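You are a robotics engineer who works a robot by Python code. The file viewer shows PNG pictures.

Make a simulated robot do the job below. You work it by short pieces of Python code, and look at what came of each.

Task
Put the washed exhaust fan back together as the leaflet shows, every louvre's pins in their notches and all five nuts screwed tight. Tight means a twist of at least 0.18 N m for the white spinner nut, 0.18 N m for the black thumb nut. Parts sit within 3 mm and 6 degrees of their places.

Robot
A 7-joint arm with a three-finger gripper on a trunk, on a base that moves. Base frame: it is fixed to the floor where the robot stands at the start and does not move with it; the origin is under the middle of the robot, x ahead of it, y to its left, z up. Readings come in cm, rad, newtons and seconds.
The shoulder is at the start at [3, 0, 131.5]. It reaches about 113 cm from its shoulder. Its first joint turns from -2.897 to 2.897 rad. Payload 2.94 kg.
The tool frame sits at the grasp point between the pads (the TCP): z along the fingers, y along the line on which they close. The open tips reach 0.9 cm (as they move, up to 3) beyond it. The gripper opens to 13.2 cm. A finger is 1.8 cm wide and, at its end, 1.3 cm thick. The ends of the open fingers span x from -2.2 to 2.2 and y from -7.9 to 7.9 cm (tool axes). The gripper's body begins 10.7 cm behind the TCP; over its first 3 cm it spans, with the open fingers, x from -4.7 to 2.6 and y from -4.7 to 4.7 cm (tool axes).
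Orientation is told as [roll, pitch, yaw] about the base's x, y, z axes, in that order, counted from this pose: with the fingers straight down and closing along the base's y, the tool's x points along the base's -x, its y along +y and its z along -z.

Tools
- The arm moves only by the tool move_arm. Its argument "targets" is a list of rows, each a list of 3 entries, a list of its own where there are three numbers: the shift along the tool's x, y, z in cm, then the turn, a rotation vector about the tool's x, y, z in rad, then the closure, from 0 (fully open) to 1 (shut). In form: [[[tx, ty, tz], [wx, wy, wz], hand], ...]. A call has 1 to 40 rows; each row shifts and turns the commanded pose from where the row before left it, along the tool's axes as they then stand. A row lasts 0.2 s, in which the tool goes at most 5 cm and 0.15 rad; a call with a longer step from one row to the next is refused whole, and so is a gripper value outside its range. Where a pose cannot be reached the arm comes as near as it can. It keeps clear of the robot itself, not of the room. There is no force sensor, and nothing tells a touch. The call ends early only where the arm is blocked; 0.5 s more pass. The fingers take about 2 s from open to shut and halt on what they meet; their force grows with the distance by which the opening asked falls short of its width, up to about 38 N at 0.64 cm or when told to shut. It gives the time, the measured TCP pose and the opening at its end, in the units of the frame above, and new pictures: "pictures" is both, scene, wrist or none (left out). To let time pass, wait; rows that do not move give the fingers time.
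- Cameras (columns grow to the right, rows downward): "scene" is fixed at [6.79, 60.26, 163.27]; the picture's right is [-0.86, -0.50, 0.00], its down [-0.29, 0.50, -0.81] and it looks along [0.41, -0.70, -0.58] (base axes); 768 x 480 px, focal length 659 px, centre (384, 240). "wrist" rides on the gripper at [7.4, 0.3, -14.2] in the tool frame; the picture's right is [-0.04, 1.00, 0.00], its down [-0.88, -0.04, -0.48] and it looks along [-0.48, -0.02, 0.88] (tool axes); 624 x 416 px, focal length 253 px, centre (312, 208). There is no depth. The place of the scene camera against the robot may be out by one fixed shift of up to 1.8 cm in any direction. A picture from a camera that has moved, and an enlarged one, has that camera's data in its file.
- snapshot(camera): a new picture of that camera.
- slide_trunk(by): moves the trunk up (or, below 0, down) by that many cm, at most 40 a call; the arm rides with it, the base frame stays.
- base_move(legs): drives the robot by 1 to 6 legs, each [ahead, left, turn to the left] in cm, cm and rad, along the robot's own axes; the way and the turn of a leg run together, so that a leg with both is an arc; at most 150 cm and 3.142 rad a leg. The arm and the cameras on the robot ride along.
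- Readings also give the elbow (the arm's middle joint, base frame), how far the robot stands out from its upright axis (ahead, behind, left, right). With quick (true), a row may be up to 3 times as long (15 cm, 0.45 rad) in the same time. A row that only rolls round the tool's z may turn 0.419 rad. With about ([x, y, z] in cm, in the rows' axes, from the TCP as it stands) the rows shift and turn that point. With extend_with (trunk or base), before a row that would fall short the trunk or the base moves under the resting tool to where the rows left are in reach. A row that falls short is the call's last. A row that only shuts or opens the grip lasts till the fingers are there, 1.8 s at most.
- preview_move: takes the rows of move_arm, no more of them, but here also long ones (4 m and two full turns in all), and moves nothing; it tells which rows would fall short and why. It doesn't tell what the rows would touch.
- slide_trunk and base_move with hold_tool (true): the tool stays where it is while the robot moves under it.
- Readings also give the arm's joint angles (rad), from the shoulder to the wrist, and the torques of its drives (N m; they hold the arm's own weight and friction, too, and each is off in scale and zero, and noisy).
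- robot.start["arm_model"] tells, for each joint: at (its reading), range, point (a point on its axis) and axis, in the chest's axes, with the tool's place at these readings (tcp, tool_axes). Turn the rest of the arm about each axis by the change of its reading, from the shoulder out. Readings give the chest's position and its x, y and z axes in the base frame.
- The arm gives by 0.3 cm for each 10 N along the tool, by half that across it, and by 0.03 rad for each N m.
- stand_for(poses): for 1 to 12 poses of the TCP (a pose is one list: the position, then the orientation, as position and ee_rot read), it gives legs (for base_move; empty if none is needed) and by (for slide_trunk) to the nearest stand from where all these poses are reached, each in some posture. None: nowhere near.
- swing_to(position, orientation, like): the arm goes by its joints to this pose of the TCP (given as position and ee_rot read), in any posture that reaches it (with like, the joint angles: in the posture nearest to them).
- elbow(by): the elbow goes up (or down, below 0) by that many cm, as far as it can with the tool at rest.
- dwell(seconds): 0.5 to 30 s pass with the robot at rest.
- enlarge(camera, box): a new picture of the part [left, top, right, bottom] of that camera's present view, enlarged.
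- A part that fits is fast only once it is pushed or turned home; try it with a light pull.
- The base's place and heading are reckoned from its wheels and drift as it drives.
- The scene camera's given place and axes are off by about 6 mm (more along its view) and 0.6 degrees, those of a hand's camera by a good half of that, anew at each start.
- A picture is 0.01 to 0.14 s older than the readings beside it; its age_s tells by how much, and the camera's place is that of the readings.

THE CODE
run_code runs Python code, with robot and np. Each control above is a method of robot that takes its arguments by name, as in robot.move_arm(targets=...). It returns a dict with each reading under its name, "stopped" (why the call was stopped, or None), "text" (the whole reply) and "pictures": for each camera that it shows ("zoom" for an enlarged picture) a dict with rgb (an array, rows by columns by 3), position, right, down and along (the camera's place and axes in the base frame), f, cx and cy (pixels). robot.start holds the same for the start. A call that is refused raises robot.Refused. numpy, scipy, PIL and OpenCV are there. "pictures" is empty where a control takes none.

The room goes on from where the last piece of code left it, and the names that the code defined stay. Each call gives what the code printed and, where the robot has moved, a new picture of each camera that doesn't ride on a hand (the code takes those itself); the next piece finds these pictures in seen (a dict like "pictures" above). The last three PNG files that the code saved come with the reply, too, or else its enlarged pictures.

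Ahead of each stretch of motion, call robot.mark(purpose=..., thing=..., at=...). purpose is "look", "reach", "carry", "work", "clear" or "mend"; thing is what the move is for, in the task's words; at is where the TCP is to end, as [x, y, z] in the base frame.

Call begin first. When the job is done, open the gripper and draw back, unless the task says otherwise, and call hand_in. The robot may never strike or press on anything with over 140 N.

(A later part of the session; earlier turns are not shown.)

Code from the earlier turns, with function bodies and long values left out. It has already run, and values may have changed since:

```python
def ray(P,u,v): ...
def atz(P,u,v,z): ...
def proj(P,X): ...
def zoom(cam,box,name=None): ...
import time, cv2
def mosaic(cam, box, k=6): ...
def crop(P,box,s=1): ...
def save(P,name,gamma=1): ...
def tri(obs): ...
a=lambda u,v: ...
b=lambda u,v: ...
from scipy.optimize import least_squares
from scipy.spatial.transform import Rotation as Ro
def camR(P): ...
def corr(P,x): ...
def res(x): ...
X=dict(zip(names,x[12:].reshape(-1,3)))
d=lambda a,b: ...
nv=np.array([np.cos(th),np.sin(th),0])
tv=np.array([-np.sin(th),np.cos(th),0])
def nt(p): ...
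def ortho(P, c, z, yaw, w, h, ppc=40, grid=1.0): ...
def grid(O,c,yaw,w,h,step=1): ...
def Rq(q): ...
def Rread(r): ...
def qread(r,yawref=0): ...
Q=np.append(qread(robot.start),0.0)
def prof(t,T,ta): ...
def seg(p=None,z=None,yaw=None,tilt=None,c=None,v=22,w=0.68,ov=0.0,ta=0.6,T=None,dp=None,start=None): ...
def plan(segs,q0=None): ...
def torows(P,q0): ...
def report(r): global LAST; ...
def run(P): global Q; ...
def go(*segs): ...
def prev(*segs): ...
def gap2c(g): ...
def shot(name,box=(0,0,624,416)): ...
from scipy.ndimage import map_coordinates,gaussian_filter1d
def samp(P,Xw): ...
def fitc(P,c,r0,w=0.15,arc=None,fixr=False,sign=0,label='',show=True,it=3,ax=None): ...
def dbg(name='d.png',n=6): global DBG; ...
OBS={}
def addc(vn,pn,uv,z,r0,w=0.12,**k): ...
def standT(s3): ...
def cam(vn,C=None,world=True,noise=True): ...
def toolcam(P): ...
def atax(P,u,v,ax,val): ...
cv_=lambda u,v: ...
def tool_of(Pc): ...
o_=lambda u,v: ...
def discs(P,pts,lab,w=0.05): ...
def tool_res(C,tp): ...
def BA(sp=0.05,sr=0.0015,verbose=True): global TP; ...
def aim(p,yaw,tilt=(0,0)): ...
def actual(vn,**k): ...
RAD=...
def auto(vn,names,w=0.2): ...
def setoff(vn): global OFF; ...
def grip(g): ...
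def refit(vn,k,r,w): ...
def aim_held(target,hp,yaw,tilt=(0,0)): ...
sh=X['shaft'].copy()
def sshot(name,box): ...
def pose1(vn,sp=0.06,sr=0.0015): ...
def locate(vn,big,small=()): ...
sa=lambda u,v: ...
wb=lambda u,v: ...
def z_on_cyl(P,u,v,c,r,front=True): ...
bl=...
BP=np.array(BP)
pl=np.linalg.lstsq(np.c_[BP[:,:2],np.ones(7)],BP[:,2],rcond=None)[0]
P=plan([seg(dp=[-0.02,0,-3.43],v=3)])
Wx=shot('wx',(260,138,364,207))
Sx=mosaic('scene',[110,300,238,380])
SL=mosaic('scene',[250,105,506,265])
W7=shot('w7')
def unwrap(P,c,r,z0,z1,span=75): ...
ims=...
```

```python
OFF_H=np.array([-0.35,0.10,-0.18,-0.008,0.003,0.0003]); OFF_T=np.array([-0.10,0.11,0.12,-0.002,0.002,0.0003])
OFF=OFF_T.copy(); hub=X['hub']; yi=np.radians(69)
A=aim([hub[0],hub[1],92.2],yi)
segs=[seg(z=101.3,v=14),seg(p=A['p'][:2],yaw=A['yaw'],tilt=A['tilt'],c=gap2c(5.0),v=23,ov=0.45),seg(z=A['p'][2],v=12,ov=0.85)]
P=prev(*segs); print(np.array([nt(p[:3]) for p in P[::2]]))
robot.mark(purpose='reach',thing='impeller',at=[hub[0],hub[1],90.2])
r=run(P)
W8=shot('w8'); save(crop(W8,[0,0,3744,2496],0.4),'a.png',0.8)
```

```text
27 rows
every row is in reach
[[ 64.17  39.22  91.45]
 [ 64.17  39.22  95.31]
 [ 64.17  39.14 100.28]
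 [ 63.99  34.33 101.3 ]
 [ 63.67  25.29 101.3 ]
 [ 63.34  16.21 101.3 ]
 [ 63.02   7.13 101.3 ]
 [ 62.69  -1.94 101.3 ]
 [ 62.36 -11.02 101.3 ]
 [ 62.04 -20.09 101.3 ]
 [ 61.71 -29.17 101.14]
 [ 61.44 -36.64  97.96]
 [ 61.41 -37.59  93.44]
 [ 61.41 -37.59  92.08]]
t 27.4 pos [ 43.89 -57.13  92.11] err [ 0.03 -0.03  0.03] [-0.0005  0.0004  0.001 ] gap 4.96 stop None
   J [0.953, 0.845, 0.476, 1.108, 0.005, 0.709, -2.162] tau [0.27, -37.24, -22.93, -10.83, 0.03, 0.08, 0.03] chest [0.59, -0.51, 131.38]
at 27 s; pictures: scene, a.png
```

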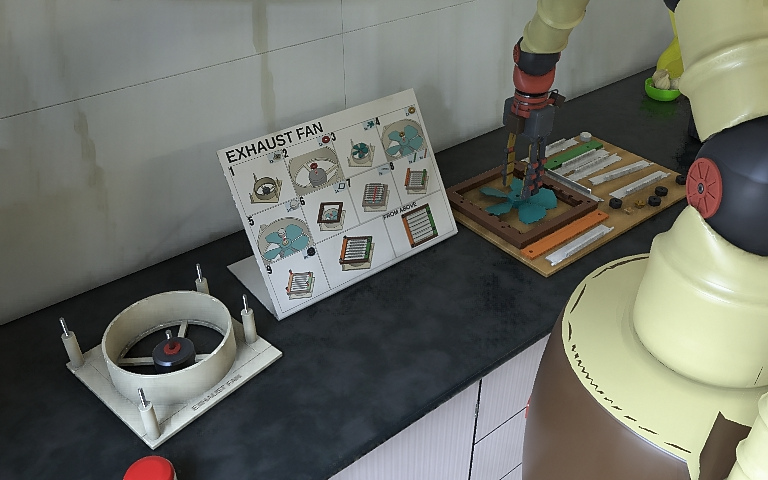

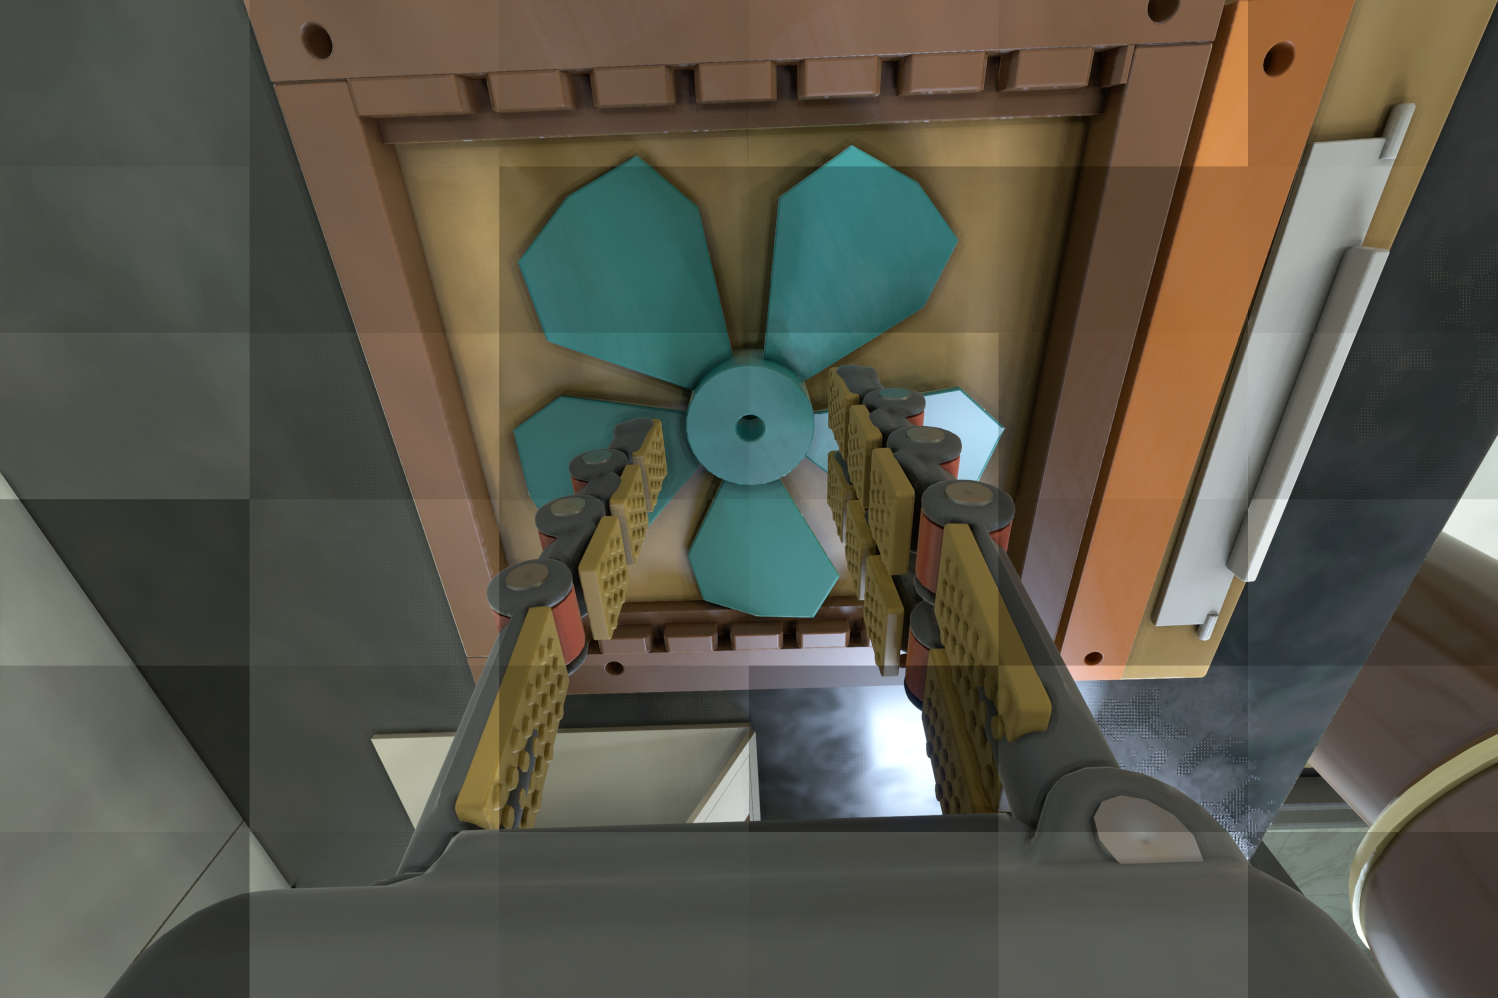

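```python
auto('w8',['fh2','fh4','or1','or2','hub'],0.2); print()
t=time.time(); BA(); print(time.time()-t)
pose=actual('w8'); print(pose.round(3),(pose-Q[:6]).round(4)); dbg()
fm=(X['fh1']+X['fh2'])/2; fn=(X['fh3']+X['fh4'])/2; print(fm,fn)
e=X['fh2']-X['fh1']+X['fh4']-X['fh3']; fyaw=np.arctan2(e[1],e[0]); print(np.degrees(fyaw),np.degrees(np.arctan2(*(fn-fm)[1::-1])),np.linalg.norm(fn-fm))
fc=(fm+fn)/2
O=ortho(cam('w8'),fc,X['fh1'][2],fyaw,28,26,50); save(grid(O,fc,fyaw,28,26),'a.png',0.7)
```

```text
fh2 [ 0.08 -0.11  0.  ] 0.363 | fh4 [ 0.12 -0.08  0.  ] 0.379 | or1 [ 0.06 -0.09  0.  ] 0.376 | or2 [ 0.08 -0.04  0.  ] 0.382 | hub [ 0.1  -0.07  0.  ] 0.477 | 
cost 37.1 n 84 scene [-0.4464  1.6796  0.7521  0.0017 -0.008  -0.0003] 
wrist [ 0.0909  0.1214  0.1958  0.0016 -0.      0.0054] sd [0.0145 0.0409 0.1326 0.0009 0.0009 0.0008] {0: array([0., 0., 0.])} tp [ 1.04  2.97  3.04  3.1   0.15 -2.43 -5.04  7.87  7.93  8.02 -1.95 -4.56 -7.11  2.98]
w0 [ 0.0014 -0.0264  0.0033  0.0013  0.0001 -0.0005]
w1 [ 0.055   0.0252 -0.002   0.0009 -0.0006 -0.0004]
w2 [-0.0398 -0.0492  0.061  -0.0011 -0.      0.0001]
w4 [ 0.0551  0.0235 -0.0146  0.0002 -0.0001 -0.0012]
w5 [-0.0483 -0.0274  0.0962 -0.0003  0.0004 -0.0003]
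w6 [ 0.036  -0.0084 -0.0175 -0.0001 -0.0011  0.0007]
w7 [-0.0243  0.0103 -0.07   -0.      0.      0.0008]
w8 [-0.0293  0.0514 -0.0318  0.0002  0.0002  0.0004]
brass [ 20.846 -68.934  86.755] [0.05 0.04 0.14]
fh1 [ 30.17  -62.976  87.28 ] [0.05 0.04 0.13]
fh2 [ 49.68  -70.703  87.282] [0.05 0.05 0.13]
fh3 [ 42.149 -44.919  87.281] [0.04 0.04 0.13]
fh4 [ 53.313 -49.343  87.281] [0.04 0.05 0.13]
gr1 [ 42.346 -77.921  86.476] [0.06 0.05 0.13]
gr2 [ 37.942 -89.078  86.477] [0.06 0.07 0.13]
hcorner [59.702  4.238 85.852] [0.07 0.06 0.14]
held [73.329 13.924 95.311] [0.05 0.04 0.13]
held5 [73.537 13.578 92.469] [0.04 0.04 0.13]
hub [ 43.824 -56.988  87.661] [0.04 0.04 0.13]
nutA [ 15.021 -83.627  87.15 ] [0.06 0.05 0.13]
nutB [ 17.96  -76.184  87.15 ] [0.06 0.05 0.13]
nutC [ 18.38  -71.274  87.148] [0.05 0.04 0.13]
nutD [ 25.266 -66.242  87.148] [0.05 0.04 0.13]
or1 [ 27.049 -60.523  86.474] [0.05 0.04 0.13]
or2 [ 34.758 -40.969  86.477] [0.04 0.04 0.13]
pFL [85.831 22.269 92.021] [0.06 0.05 0.13]
pFR [77.604  2.227 92.02 ] [0.05 0.05 0.13]
pNL [65.175 26.054 92.02 ] [0.05 0.04 0.13]
pNR [65.794  4.393 92.02 ] [0.04 0.04 0.13]
red [ 22.204 -65.391  86.753] [0.05 0.04 0.14]
sFL [85.831 22.268 95.412] [0.06 0.05 0.13]
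sFR [77.604  2.227 95.411] [0.05 0.05 0.13]
sNL [65.176 26.053 95.409] [0.05 0.04 0.13]
sNR [65.794  4.392 95.41 ] [0.04 0.04 0.13]
shaft [73.599 13.733 91.719] [0.04 0.04 0.13]
8.272603511810303
[ 43.913 -57.127  92.073   0.003  -0.001   1.207] [ 0.0552 -0.0308 -0.0065  0.0014  0.0014  0.0032]
[ 39.92485928 -66.83968092  87.28116514] [ 47.73054106 -47.13107562  87.28127136]
-21.61224155449576 68.39373509339097 21.198061018840306
at 27 s; pictures: d.png, a.png
```

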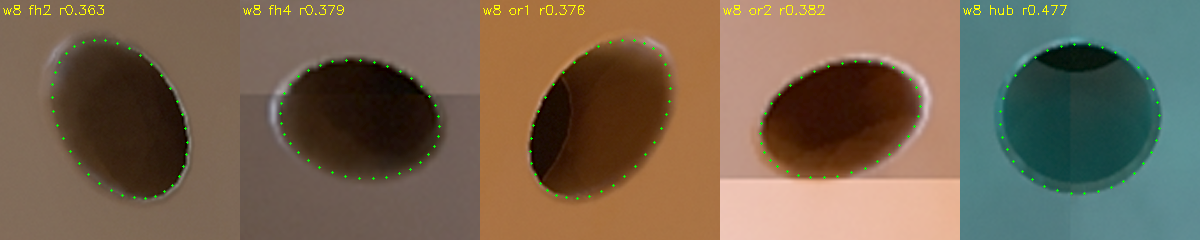

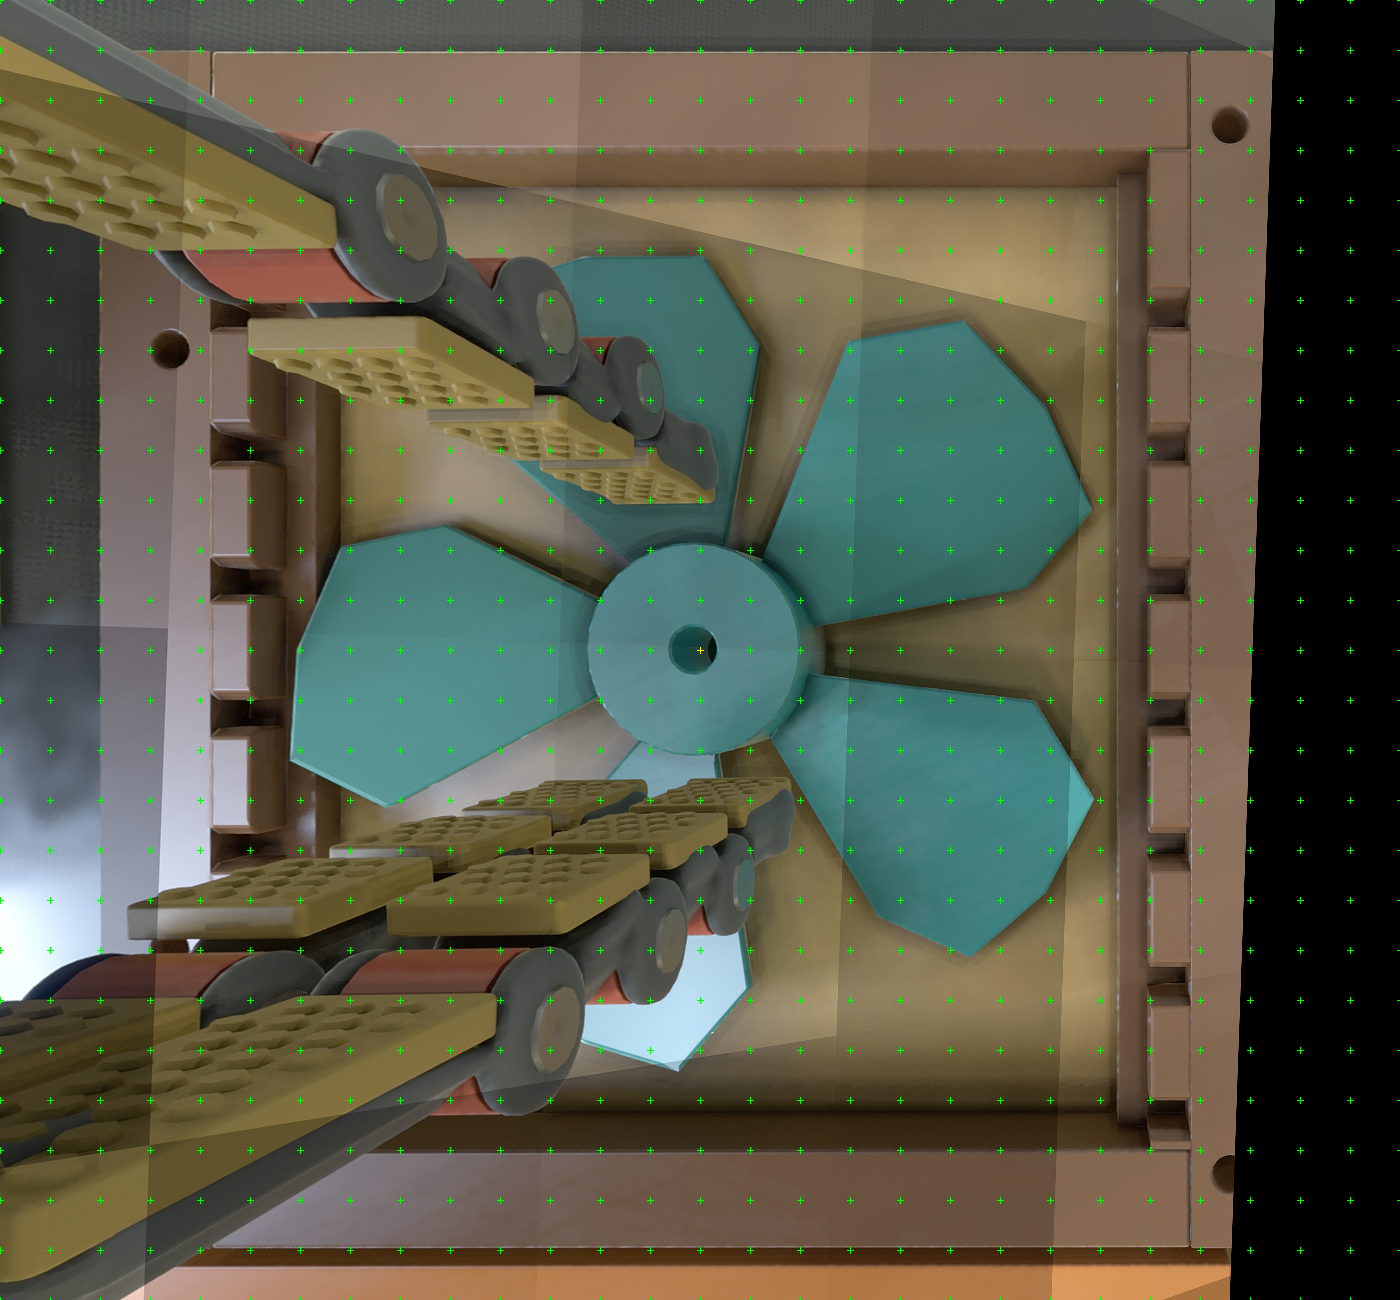

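```python
setoff('w8'); hub=X['hub'].copy(); ty=np.array([-np.sin(yi),np.cos(yi),0])
P=plan([seg(**aim([hub[0]-0.03*ty[0],hub[1]-0.03*ty[1],hub[2]-0.52+2.98],yi,tilt=actual('w8')[3:5]),v=3)])
P=np.vstack([P,P[-1:],P[-1:]]); P[-1,6]=gap2c(3.72)
r=run(P)
W9=shot('w9'); save(crop(W9,[1400,700,2400,1500],1.4),'b.png',0.8)
Sx=sshot('S9',[460,150,588,230]); save(crop(Sx,[180,150,560,420],3),'c.png',0.7)
RAD['hub']=0.48
auto('w9',['fh4','or2'],0.2); auto('w9',['fh2'],0.2); pose1('w9'); print((actual('w9')-Q[:6]).round(3),actual('w9'))
c,r_,e=fitc(cam('w9'),X['hub'],0.48,0.12,label='hub'); pt,Rt=tool_of(cam('w9')); print(c-X['hub'],r_,'in tool',Rt.T@(c-pt)); dbg()
```

```text
OFF [ 0.0552 -0.0308 -0.0065  0.0014  0.0014  0.0032]
t 29.9 pos [ 43.74 -56.97  90.32] err [-0.06 -0.    0.19] [-0.0074  0.0019  0.0069] gap 4.04 stop None
   J [0.949, 0.871, 0.483, 1.096, -0.003, 0.682, -2.154] tau [1.76, -33.33, -21.01, -10.68, -0.08, -0.06, -0.11] chest [0.55, -0.33, 131.45]
fh4 [0.12 0.07 0.  ] 0.381 | or2 [0.07 0.11 0.  ] 0.38 | fh2 [0.06 0.01 0.  ] 0.365 | w9 noise [-0.0446 -0.0138 -0.0371 -0.0011  0.0007  0.0013] res {'fh4': 0.2, 'or2': 0.0, 'fh2': 0.1}
[ 0.025  0.069  0.151 -0.005  0.004  0.006] [ 43.82182261 -56.89942577  90.27895384  -0.00273761   0.00188058   1.20733703]
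[-0.09967613  0.01140348  0.        ] 0.4774357873323627 in tool [0.09847636 0.06160692 2.61837515]
at 30 s; pictures: scene, b.png, c.png, d.png
```

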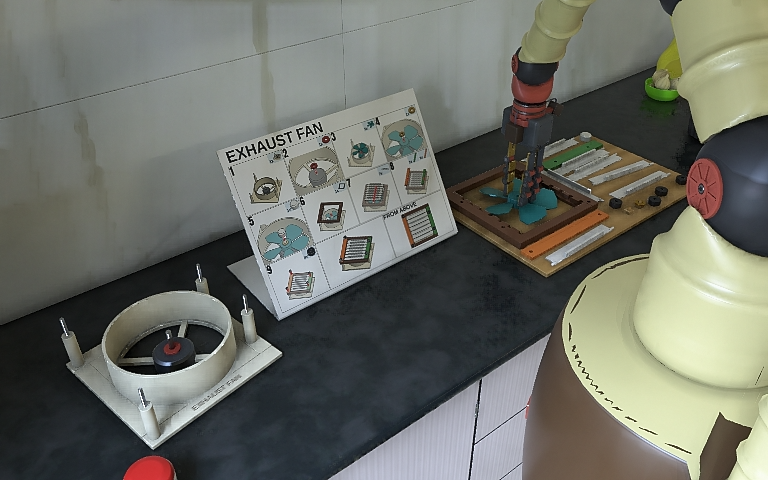

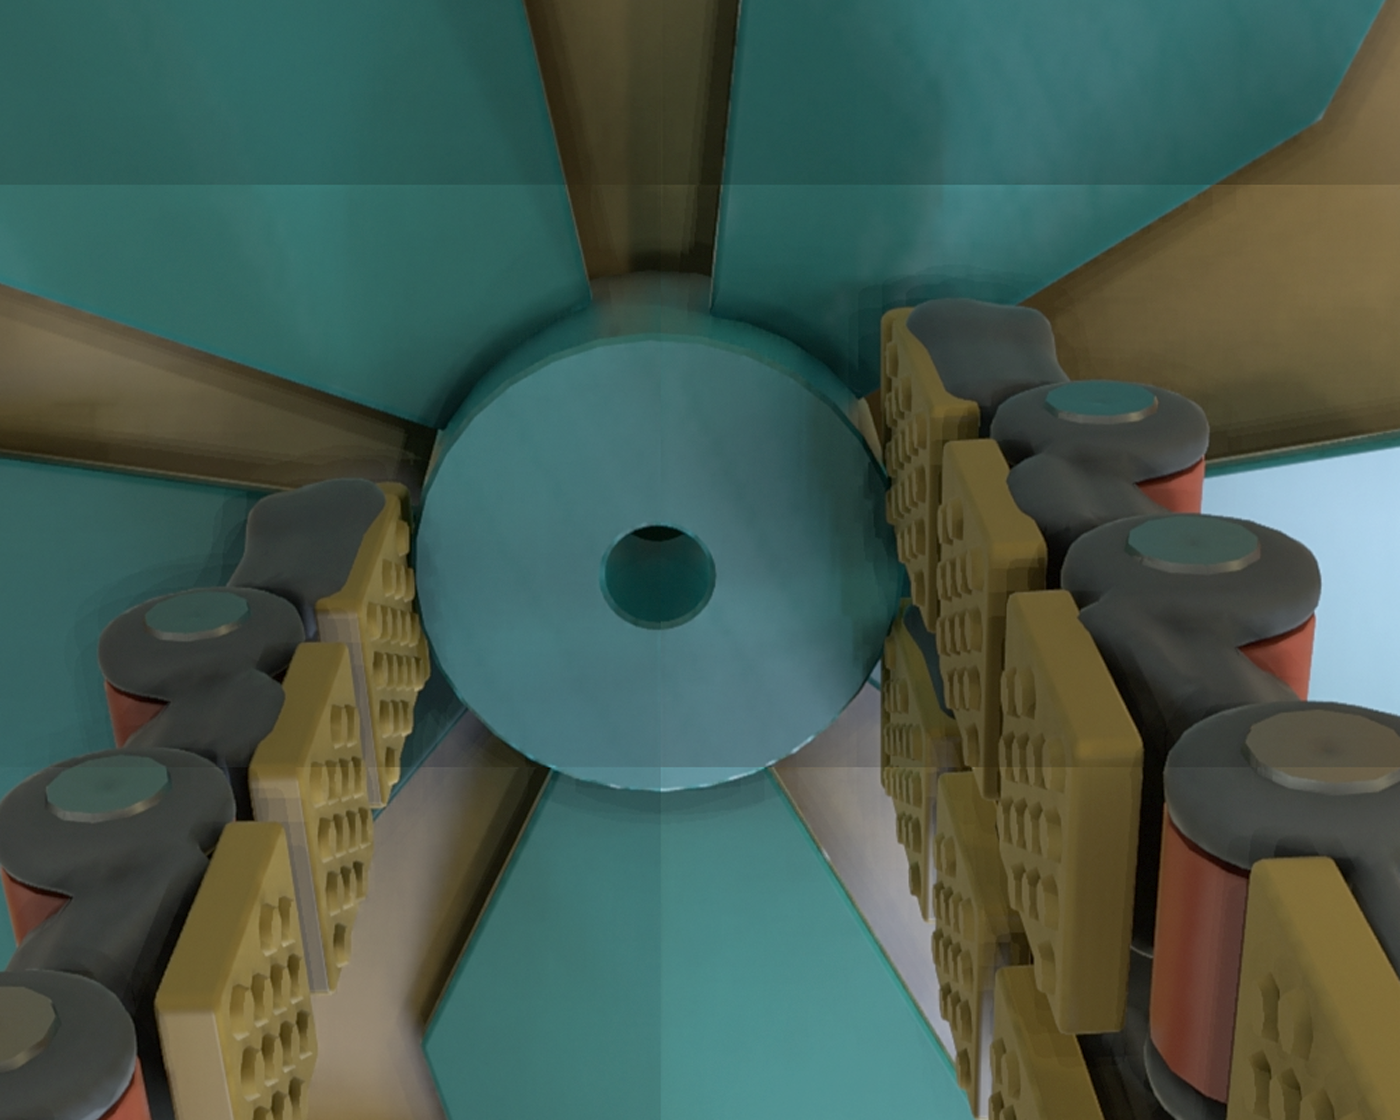

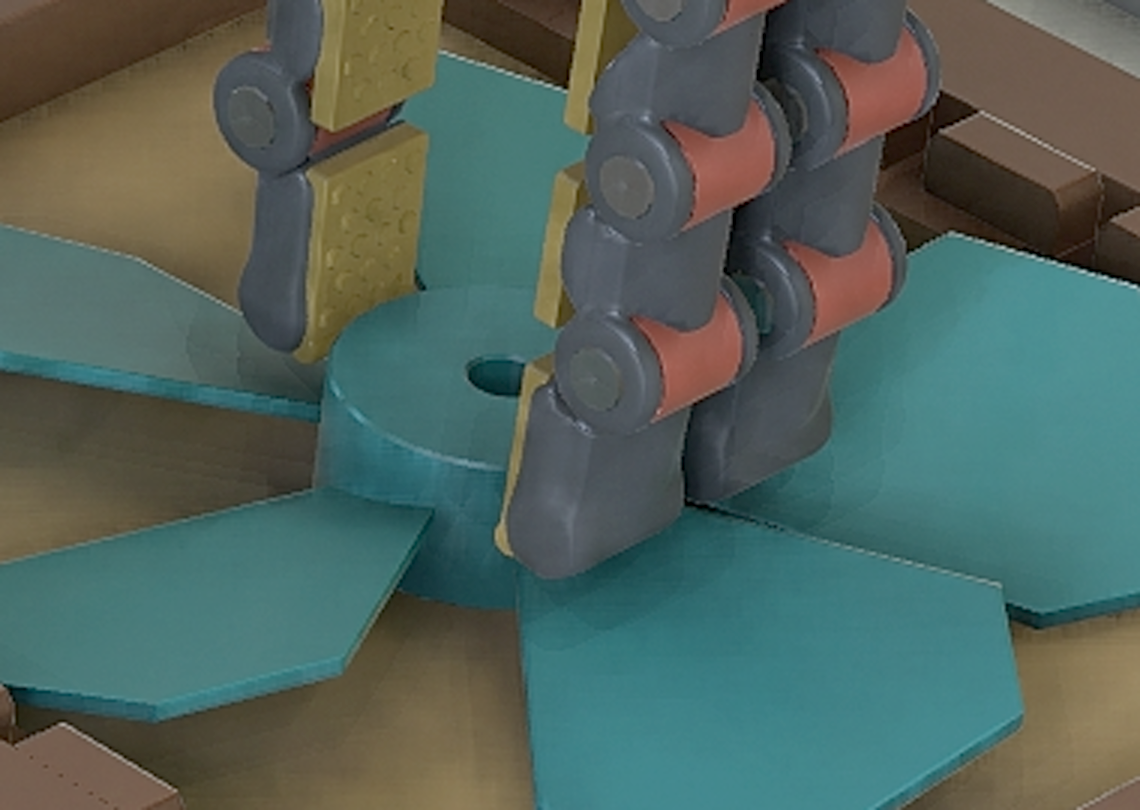

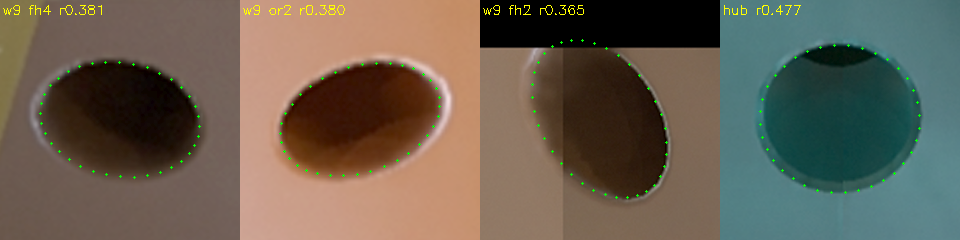

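```python
robot.mark(purpose='carry',thing='impeller',at=[sh[0],sh[1],93.0])
r=go(seg(dp=[0,0,3.2],v=5))
W10=shot('w10'); save(crop(W10,[1100,200,2700,1700],0.9),'b.png',0.8)
Sx=sshot('S10',[460,150,588,230]); save(crop(Sx,[50,50,680,480],2),'c.png',0.7)
Tc=toolcam(W10); c,r_,e=fitc(Tc,[0.1,0.06,2.62],0.48,0.15,label='hub'); print(c,r_); DBG=[]
```

```text
t 31.5 pos [ 43.9  -57.01  93.36] err [ 0.1  -0.04  0.03] [-0.0068  0.0006  0.0049] gap 4.04 stop None
   J [0.951, 0.815, 0.478, 1.127, -0.002, 0.71, -2.155] tau [0.07, -38.09, -24.08, -12.25, -0.03, 0.18, -0.01] chest [0.57, -0.61, 131.49]
[0.1011108  0.06653509 2.62      ] 0.47775663634811266
at 32 s; pictures: scene, b.png, c.png
```

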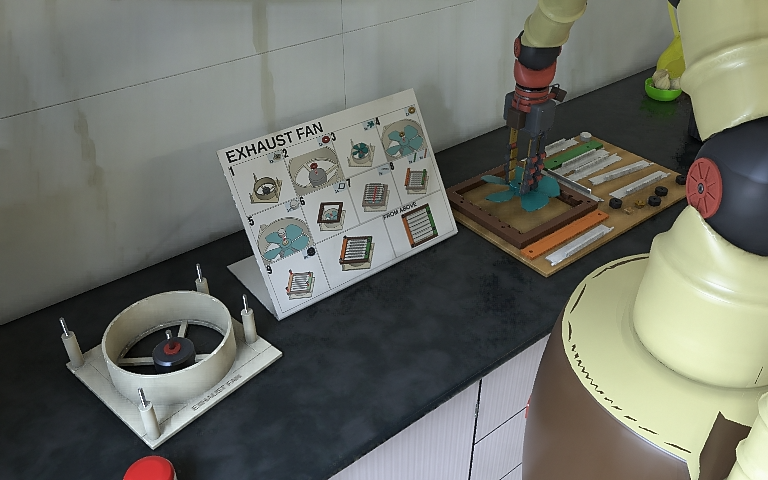

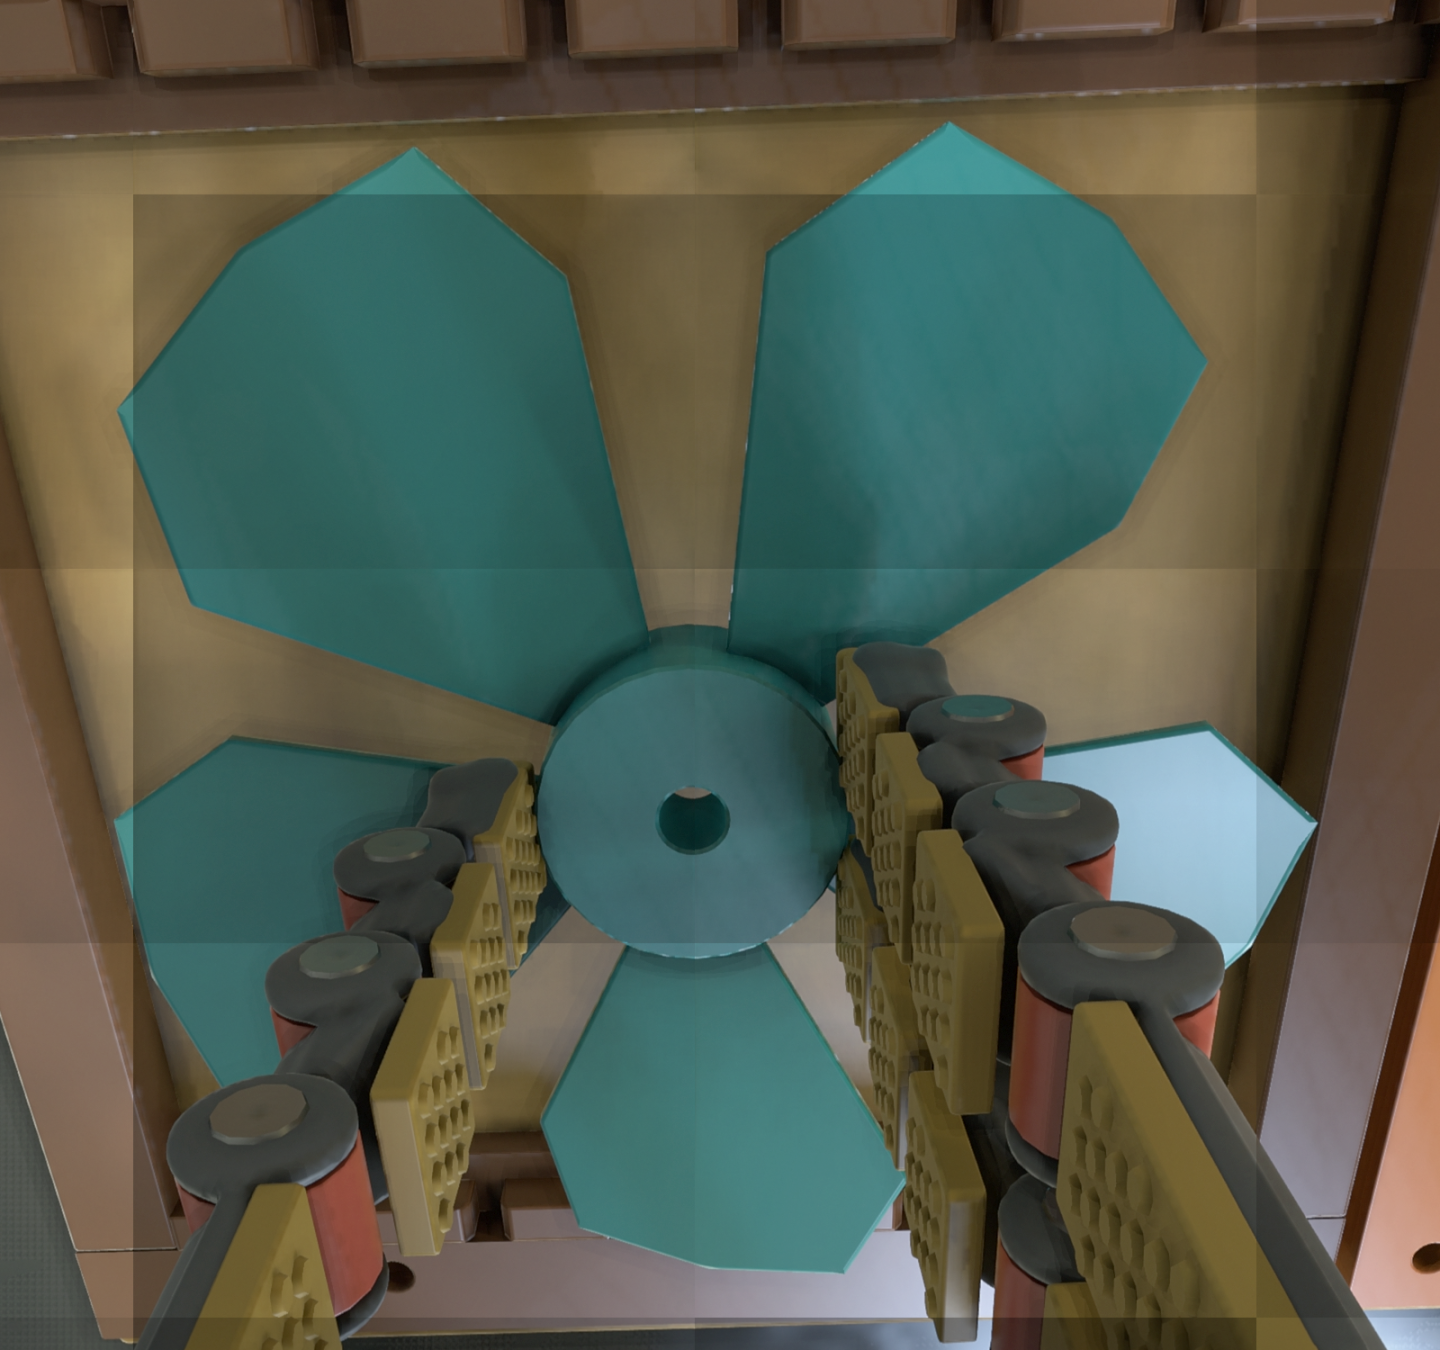

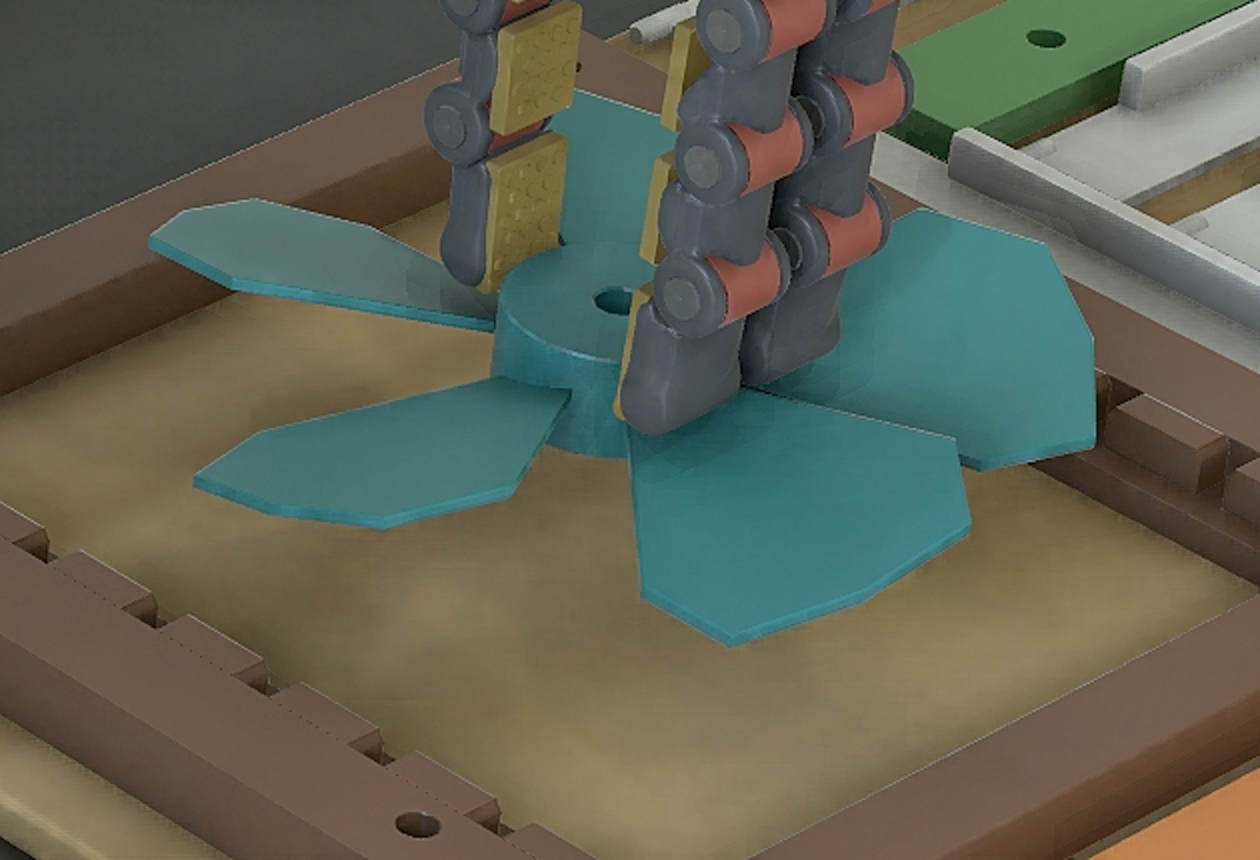

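```python
def leaf_dist(pts):
    pts=np.asarray(pts); n=pts@nv; t=pts@tv; z=pts[...,2]
    a=np.array([62.4,84.8]); b=np.array([77.2,111.3]); e=b-a; q=np.stack([n,z],-1)-a
    s=np.clip(q@e/(e@e),0,1); dd=np.linalg.norm(q-s[...,None]*e,axis=-1)
    behind=(q[...,0]*e[1]-q[...,1]*e[0]>0)&(z<111.3); dd=np.where(behind,0,dd)
    return np.hypot(dd,np.maximum(np.abs(t+0.1)-21.4,0))
def sweep(P,loc):
    return np.array([p[:3]+loc@Rq(p).T for p in P])
ring=lambda r,z,n=24:np.array([[r*np.cos(a),r*np.sin(a),z] for a in np.linspace(0,2*np.pi,n,endpoint=False)])
OFF=OFF_H.copy()+[0.05,0.04,-0.05,0,0,0]; sh=X['shaft'].copy(); yp=np.radians(115.6); hp=np.array([0.10,0.065,2.62])
A=aim_held([sh[0],sh[1],95.2],hp,yp)
mid=A['p']-9*nv
segs=[seg(z=102.3,v=14),seg(dp=-8*nv,v=12,start=0.2),seg(p=mid[:2],yaw=A['yaw'],tilt=A['tilt'],v=20,start=0.5),seg(dp=9*nv,v=12,ov=1.15),seg(z=A['p'][2],v=8,ov=0.2)]
P=prev(*segs); print(np.array([nt(p[:3]) for p in P[::2]])); print(leaf_dist(sweep(P,np.vstack([ring(8.6,2.6),ring(8.6,4.5)]))).min(1).round(1))
```

```text
31 rows
every row is in reach
[[ 61.3  -37.49  93.55]
 [ 60.06 -37.46  97.26]
 [ 55.79 -34.02 101.71]
 [ 53.6  -26.38 102.3 ]
 [ 53.74 -18.64 102.3 ]
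 [ 53.92 -10.9  102.3 ]
 [ 54.1   -3.15 102.3 ]
 [ 54.28   4.59 102.3 ]
 [ 54.46  12.33 102.3 ]
 [ 54.64  20.07 102.3 ]
 [ 55.34  27.82 102.3 ]
 [ 59.36  35.49 102.3 ]
 [ 63.44  39.25 102.3 ]
 [ 64.09  39.29 101.82]
 [ 64.09  39.29  99.09]
 [ 64.09  39.29  98.05]]
[ 7.8  7.9  8.6  9.3  9.1  8.3  7.2  6.6  6.4  6.3  6.2  6.2  6.1  6.   5.9  5.8  5.8  5.7  5.6  5.8  6.5  7.2  8.6 10.  10.3 10.2 10.1 10.   9.8  9.8  9.8]
at 32 s; pictures: scene
```

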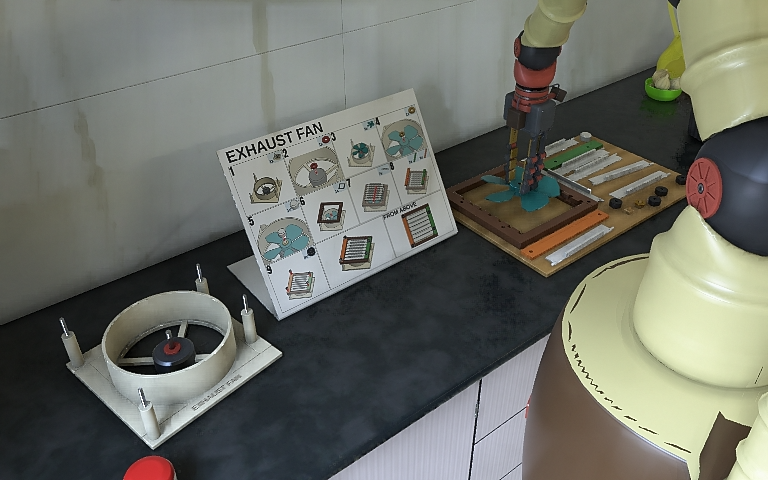

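```python
r=run(P)
W11=shot('w11'); save(crop(W11,[0,0,3744,2496],0.4),'a.png',0.8)
S11=sshot('S11',[50,270,306,430]); save(S11,'c.png',0.8)
```

```text
t 38.6 pos [73.87 13.95 97.89] err [-0.04  0.24 -0.16] [-0.0009 -0.0002  0.0007] gap 4.04 stop None
   J [-0.19, 0.789, 0.445, 1.098, 0.01, 0.796, -1.834] tau [0.94, -37.77, -23.64, -12.29, 0.01, 0.05, -0.03] chest [0.87, 0.21, 131.34]
at 39 s; pictures: scene, a.png, c.png
```

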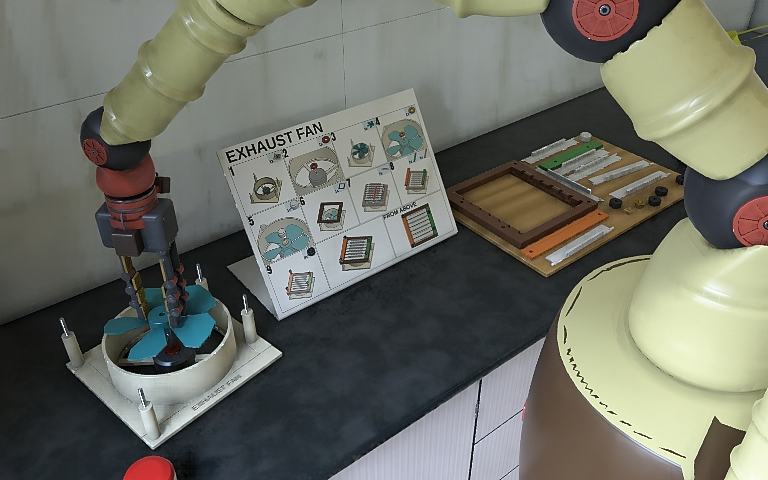

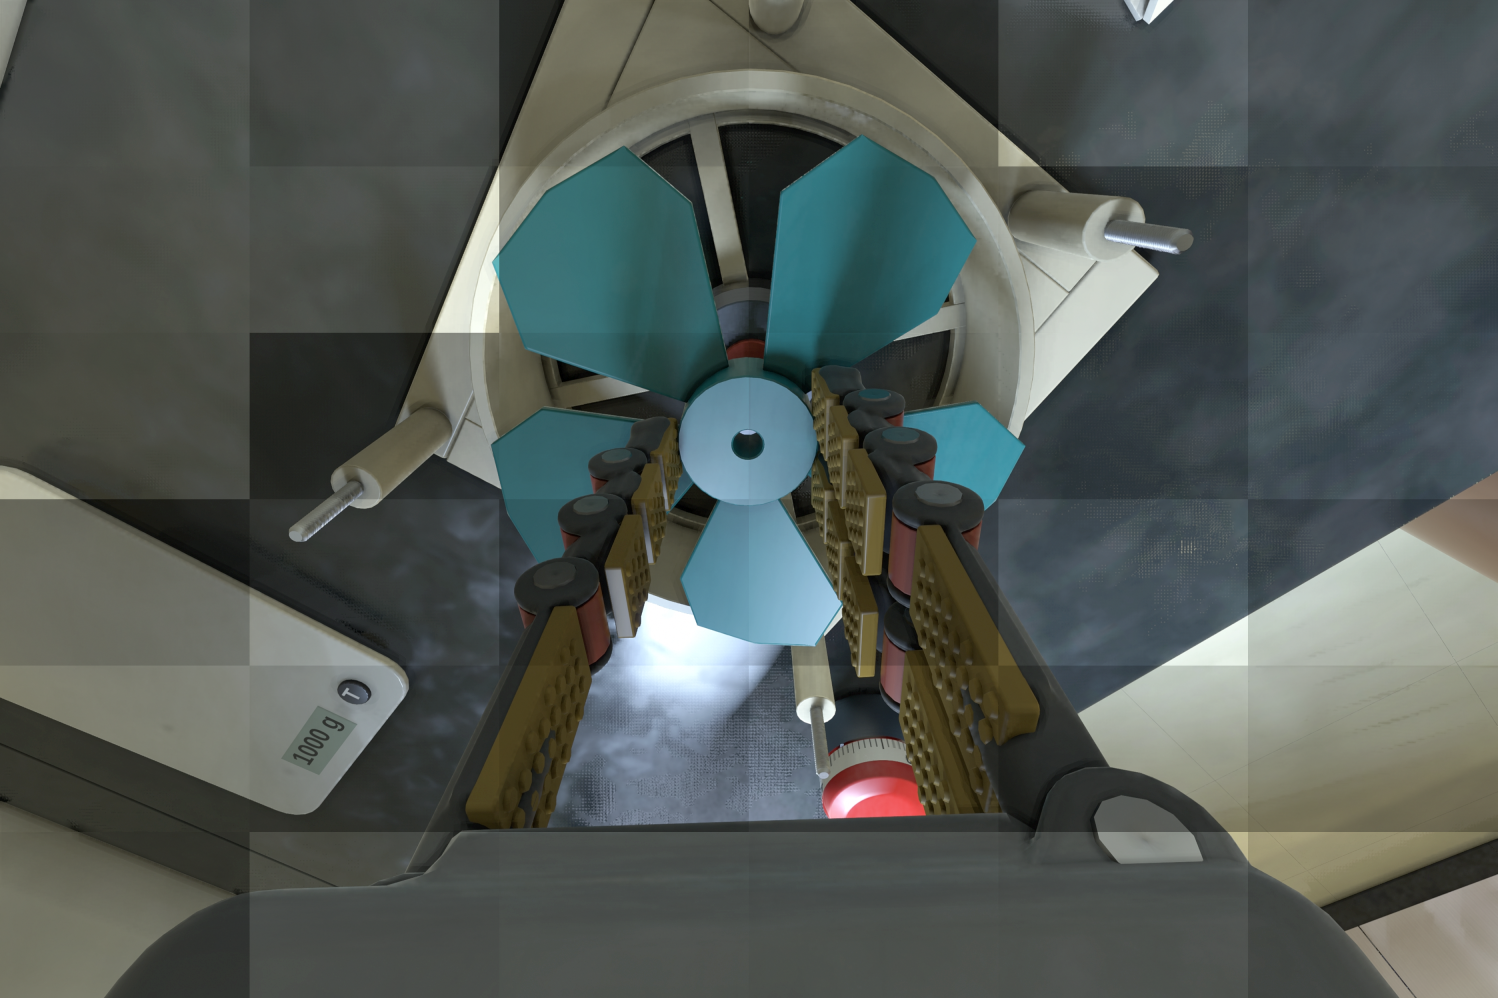

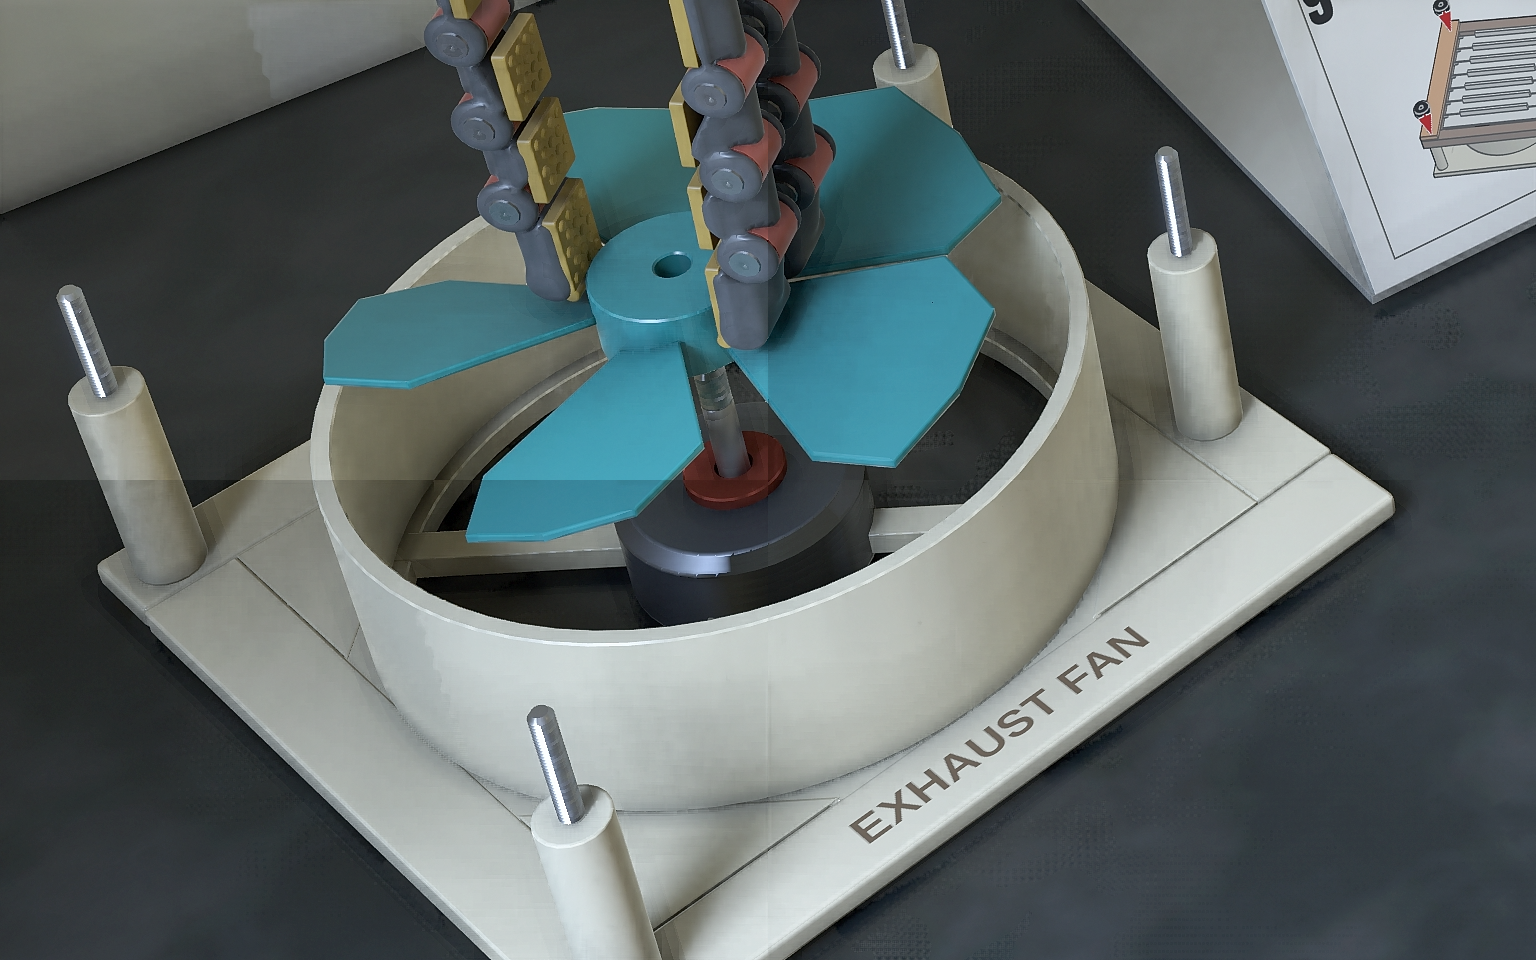

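```python
def poseT(x): return Ro.from_rotvec([x[3],x[4],0]).as_matrix()@Ro.from_rotvec([0,0,x[5]]).as_matrix(),np.array(x[:3])
def fit_edges(views,x0,free=(0,1,2,3,4,5),wins=(10,5,3),step=0.25,prior=None,mask=None,draw=None,minstr=0.004):
    # views: list of (camera, segments[N,2,3] in object frame); x=[x,y,z,tiltx,tilty,yaw]
    x=np.array(x0,float); free=list(free); PT=[]
    for P,segs in views:
        pts=[];tg=[]
        for a,b in segs:
            a=np.array(a,float);b=np.array(b,float);L=np.linalg.norm(b-a); n=max(2,int(L/step))
            for s_ in (np.arange(n)+.5)/n*0.9+0.05: pts.append(a+s_*(b-a)); tg.append((b-a)/L)
        PT.append((np.array(pts),np.array(tg)))
    for w in wins:
        M=[]; R,t=poseT(x)
        for vi,((P,_),(pts,tg)) in enumerate(zip(views,PT)):
            uv=proj(P,pts@R.T+t); tt=proj(P,(pts+0.01*tg)@R.T+t)-uv; tt/=np.linalg.norm(tt,axis=1)[:,None]; nn=tt[:,::-1]*[1,-1]
            H,W=P['rgb'].shape[:2]; ok=(uv[:,0]>w+6)&(uv[:,0]<W-w-6)&(uv[:,1]>w+6)&(uv[:,1]<H-w-6)
            if mask is not None: ok&=mask(vi,pts@R.T+t,uv)
            s_=np.arange(-w-2,w+2.01,0.25); I=0
            for o in (-3,-1.5,0,1.5,3):
                g=uv[:,None]+s_[None,:,None]*nn[:,None]+o*tt[:,None]-0.5
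                I=I+cv2.remap(P['rgb'],g[...,0].astype(np.float32),g[...,1].astype(np.float32),cv2.INTER_LINEAR).astype(float)/5
            G=np.linalg.norm(gaussian_filter1d(np.log(I+25),3.5,axis=1,order=1,mode='nearest'),axis=2)[:,8:-8]; s2=s_[8:-8]
            i=(G*np.exp(-0.3*(s2/w)**2)).argmax(1); st_=G.max(1); ok&=st_>minstr
            M.append((P,pts[ok],(uv+s2[i][:,None]*nn)[ok],nn[ok],np.sqrt(np.clip(st_[ok]/0.03,0.1,1))))
        def f(y):
            xx=x.copy(); xx[free]=y; R,t=poseT(xx)
            r=[((proj(P,p@R.T+t)-q)*n).sum(1)*wt for P,p,q,n,wt in M]
            if prior is not None: r.append(((xx-x0)/prior)[free])
            return np.concatenate(r)
        s=least_squares(f,x[free],loss='cauchy',f_scale=max(0.7,w/6),x_scale=np.array([1,1,1,.1,.1,.1])[free]); x[free]=s.x
    print('fit',x[:3].round(3),x[3:5].round(4),round(np.degrees(x[5]),2),'med',np.median(np.abs(s.fun)).round(2),'n',len(s.fun))
    if draw:
        R,t=poseT(x)
        for (P,p,q,n,wt),nm in zip(M,draw):
            if not nm: continue
            uv=proj(P,p@R.T+t); l,tp_=np.maximum(uv.min(0)-60,0); r_,b=uv.max(0)+60; sc=min(1500/(r_-l),1100/(b-tp_),4)
            C=crop(P,[l,tp_,r_,b],sc); im=(255*(C['rgb']/255.)**0.75).astype(np.uint8)
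            for u,e_ in zip(proj(C,p@R.T+t),np.abs(((uv-q)*n).sum(1))): cv2.circle(im,(int(u[0]),int(u[1])),2,(0,255,0) if e_<1.5 else (255,0,0),-1)
            save(im,nm)
    return x
locate('w11',['pFL','pNL','pNR'],['sFL','sNR','sNL']); dbg()
a0=np.radians(141); B0=BP@Ro.from_rotvec([0,0,-a0]).as_matrix().T
IMP=[]
for k in range(5):
    B=B0@Ro.from_rotvec([0,0,k*2*np.pi/5]).as_matrix().T; B=B.copy(); B[0]=B[0]*0.6+B[1]*0.4; B[6]=B[6]*0.6+B[5]*0.4
    IMP+=[(B[i],B[i+1]) for i in range(6)]
circ=lambda r,z,n=24,c=(0,0):[(np.array([c[0]+r*np.cos(a),c[1]+r*np.sin(a),z]),np.array([c[0]+r*np.cos(a+2*np.pi/n),c[1]+r*np.sin(a+2*np.pi/n),z])) for a in np.arange(n)*2*np.pi/n]
pt,Rt=tool_of(cam('w11')); h0=pt+Rt@hp; print(h0)
xi=fit_edges([(cam('w11'),IMP),(cam('S11'),IMP)],[*h0,0,0,np.radians(141+46.6)],wins=(14,7,4),draw=['a.png','b.png'])
X['h11']=h0; RAD['h11']=0.48; auto('w11',['h11'],0.07); auto('S11',['h11'],0.07); print(tri([(cam(v),*OBS.pop((v,'h11'))) for v in('w11','S11')]),sh); DBG=[]
```

```text
pFL [ 0.06 -0.01  0.  ] 0.901 | pNL [ 0.05 -0.03  0.  ] 0.901 | pNR [ 0.07 -0.04  0.  ] 0.896 | 
w11 noise [-0.0492  0.0283 -0.0057  0.      0.0007 -0.0005] res {'pFL': 0.1, 'pNL': 0.3, 'pNR': 0.6}
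sFL [0.01 0.01 0.  ]
sNR [-0.   -0.01  0.  ]
sNL [-0. -0.  0.]
w11 noise [-0.0478  0.0328 -0.0156  0.      0.001  -0.0006] res {'pFL': 0.6, 'pNL': 0.3, 'pNR': 0.5, 'sFL': 0.2, 'sNR': 0.1, 'sNL': 0.1}
off [-0.234   0.1734 -0.2267  0.0001  0.0007 -0.0003]
[73.67106921 13.78788717 95.20244929]
fit [73.712 13.783 95.207] [0.0092 0.0013] 187.01 med 1.27 n 524
h11 [ 0.01 -0.    0.  ] 0.484 | h11 [0.06 0.1  0.  ] 0.44 | (array([73.71258983, 13.83914412, 95.17474776]), [array([0.03470495, 0.03650895, 0.00910684]), array([-0.03470495, -0.03650895, -0.00910684])]) [73.59911001 13.73339365 91.7187063 ]
at 39 s; pictures: d.png, a.png, b.png
```

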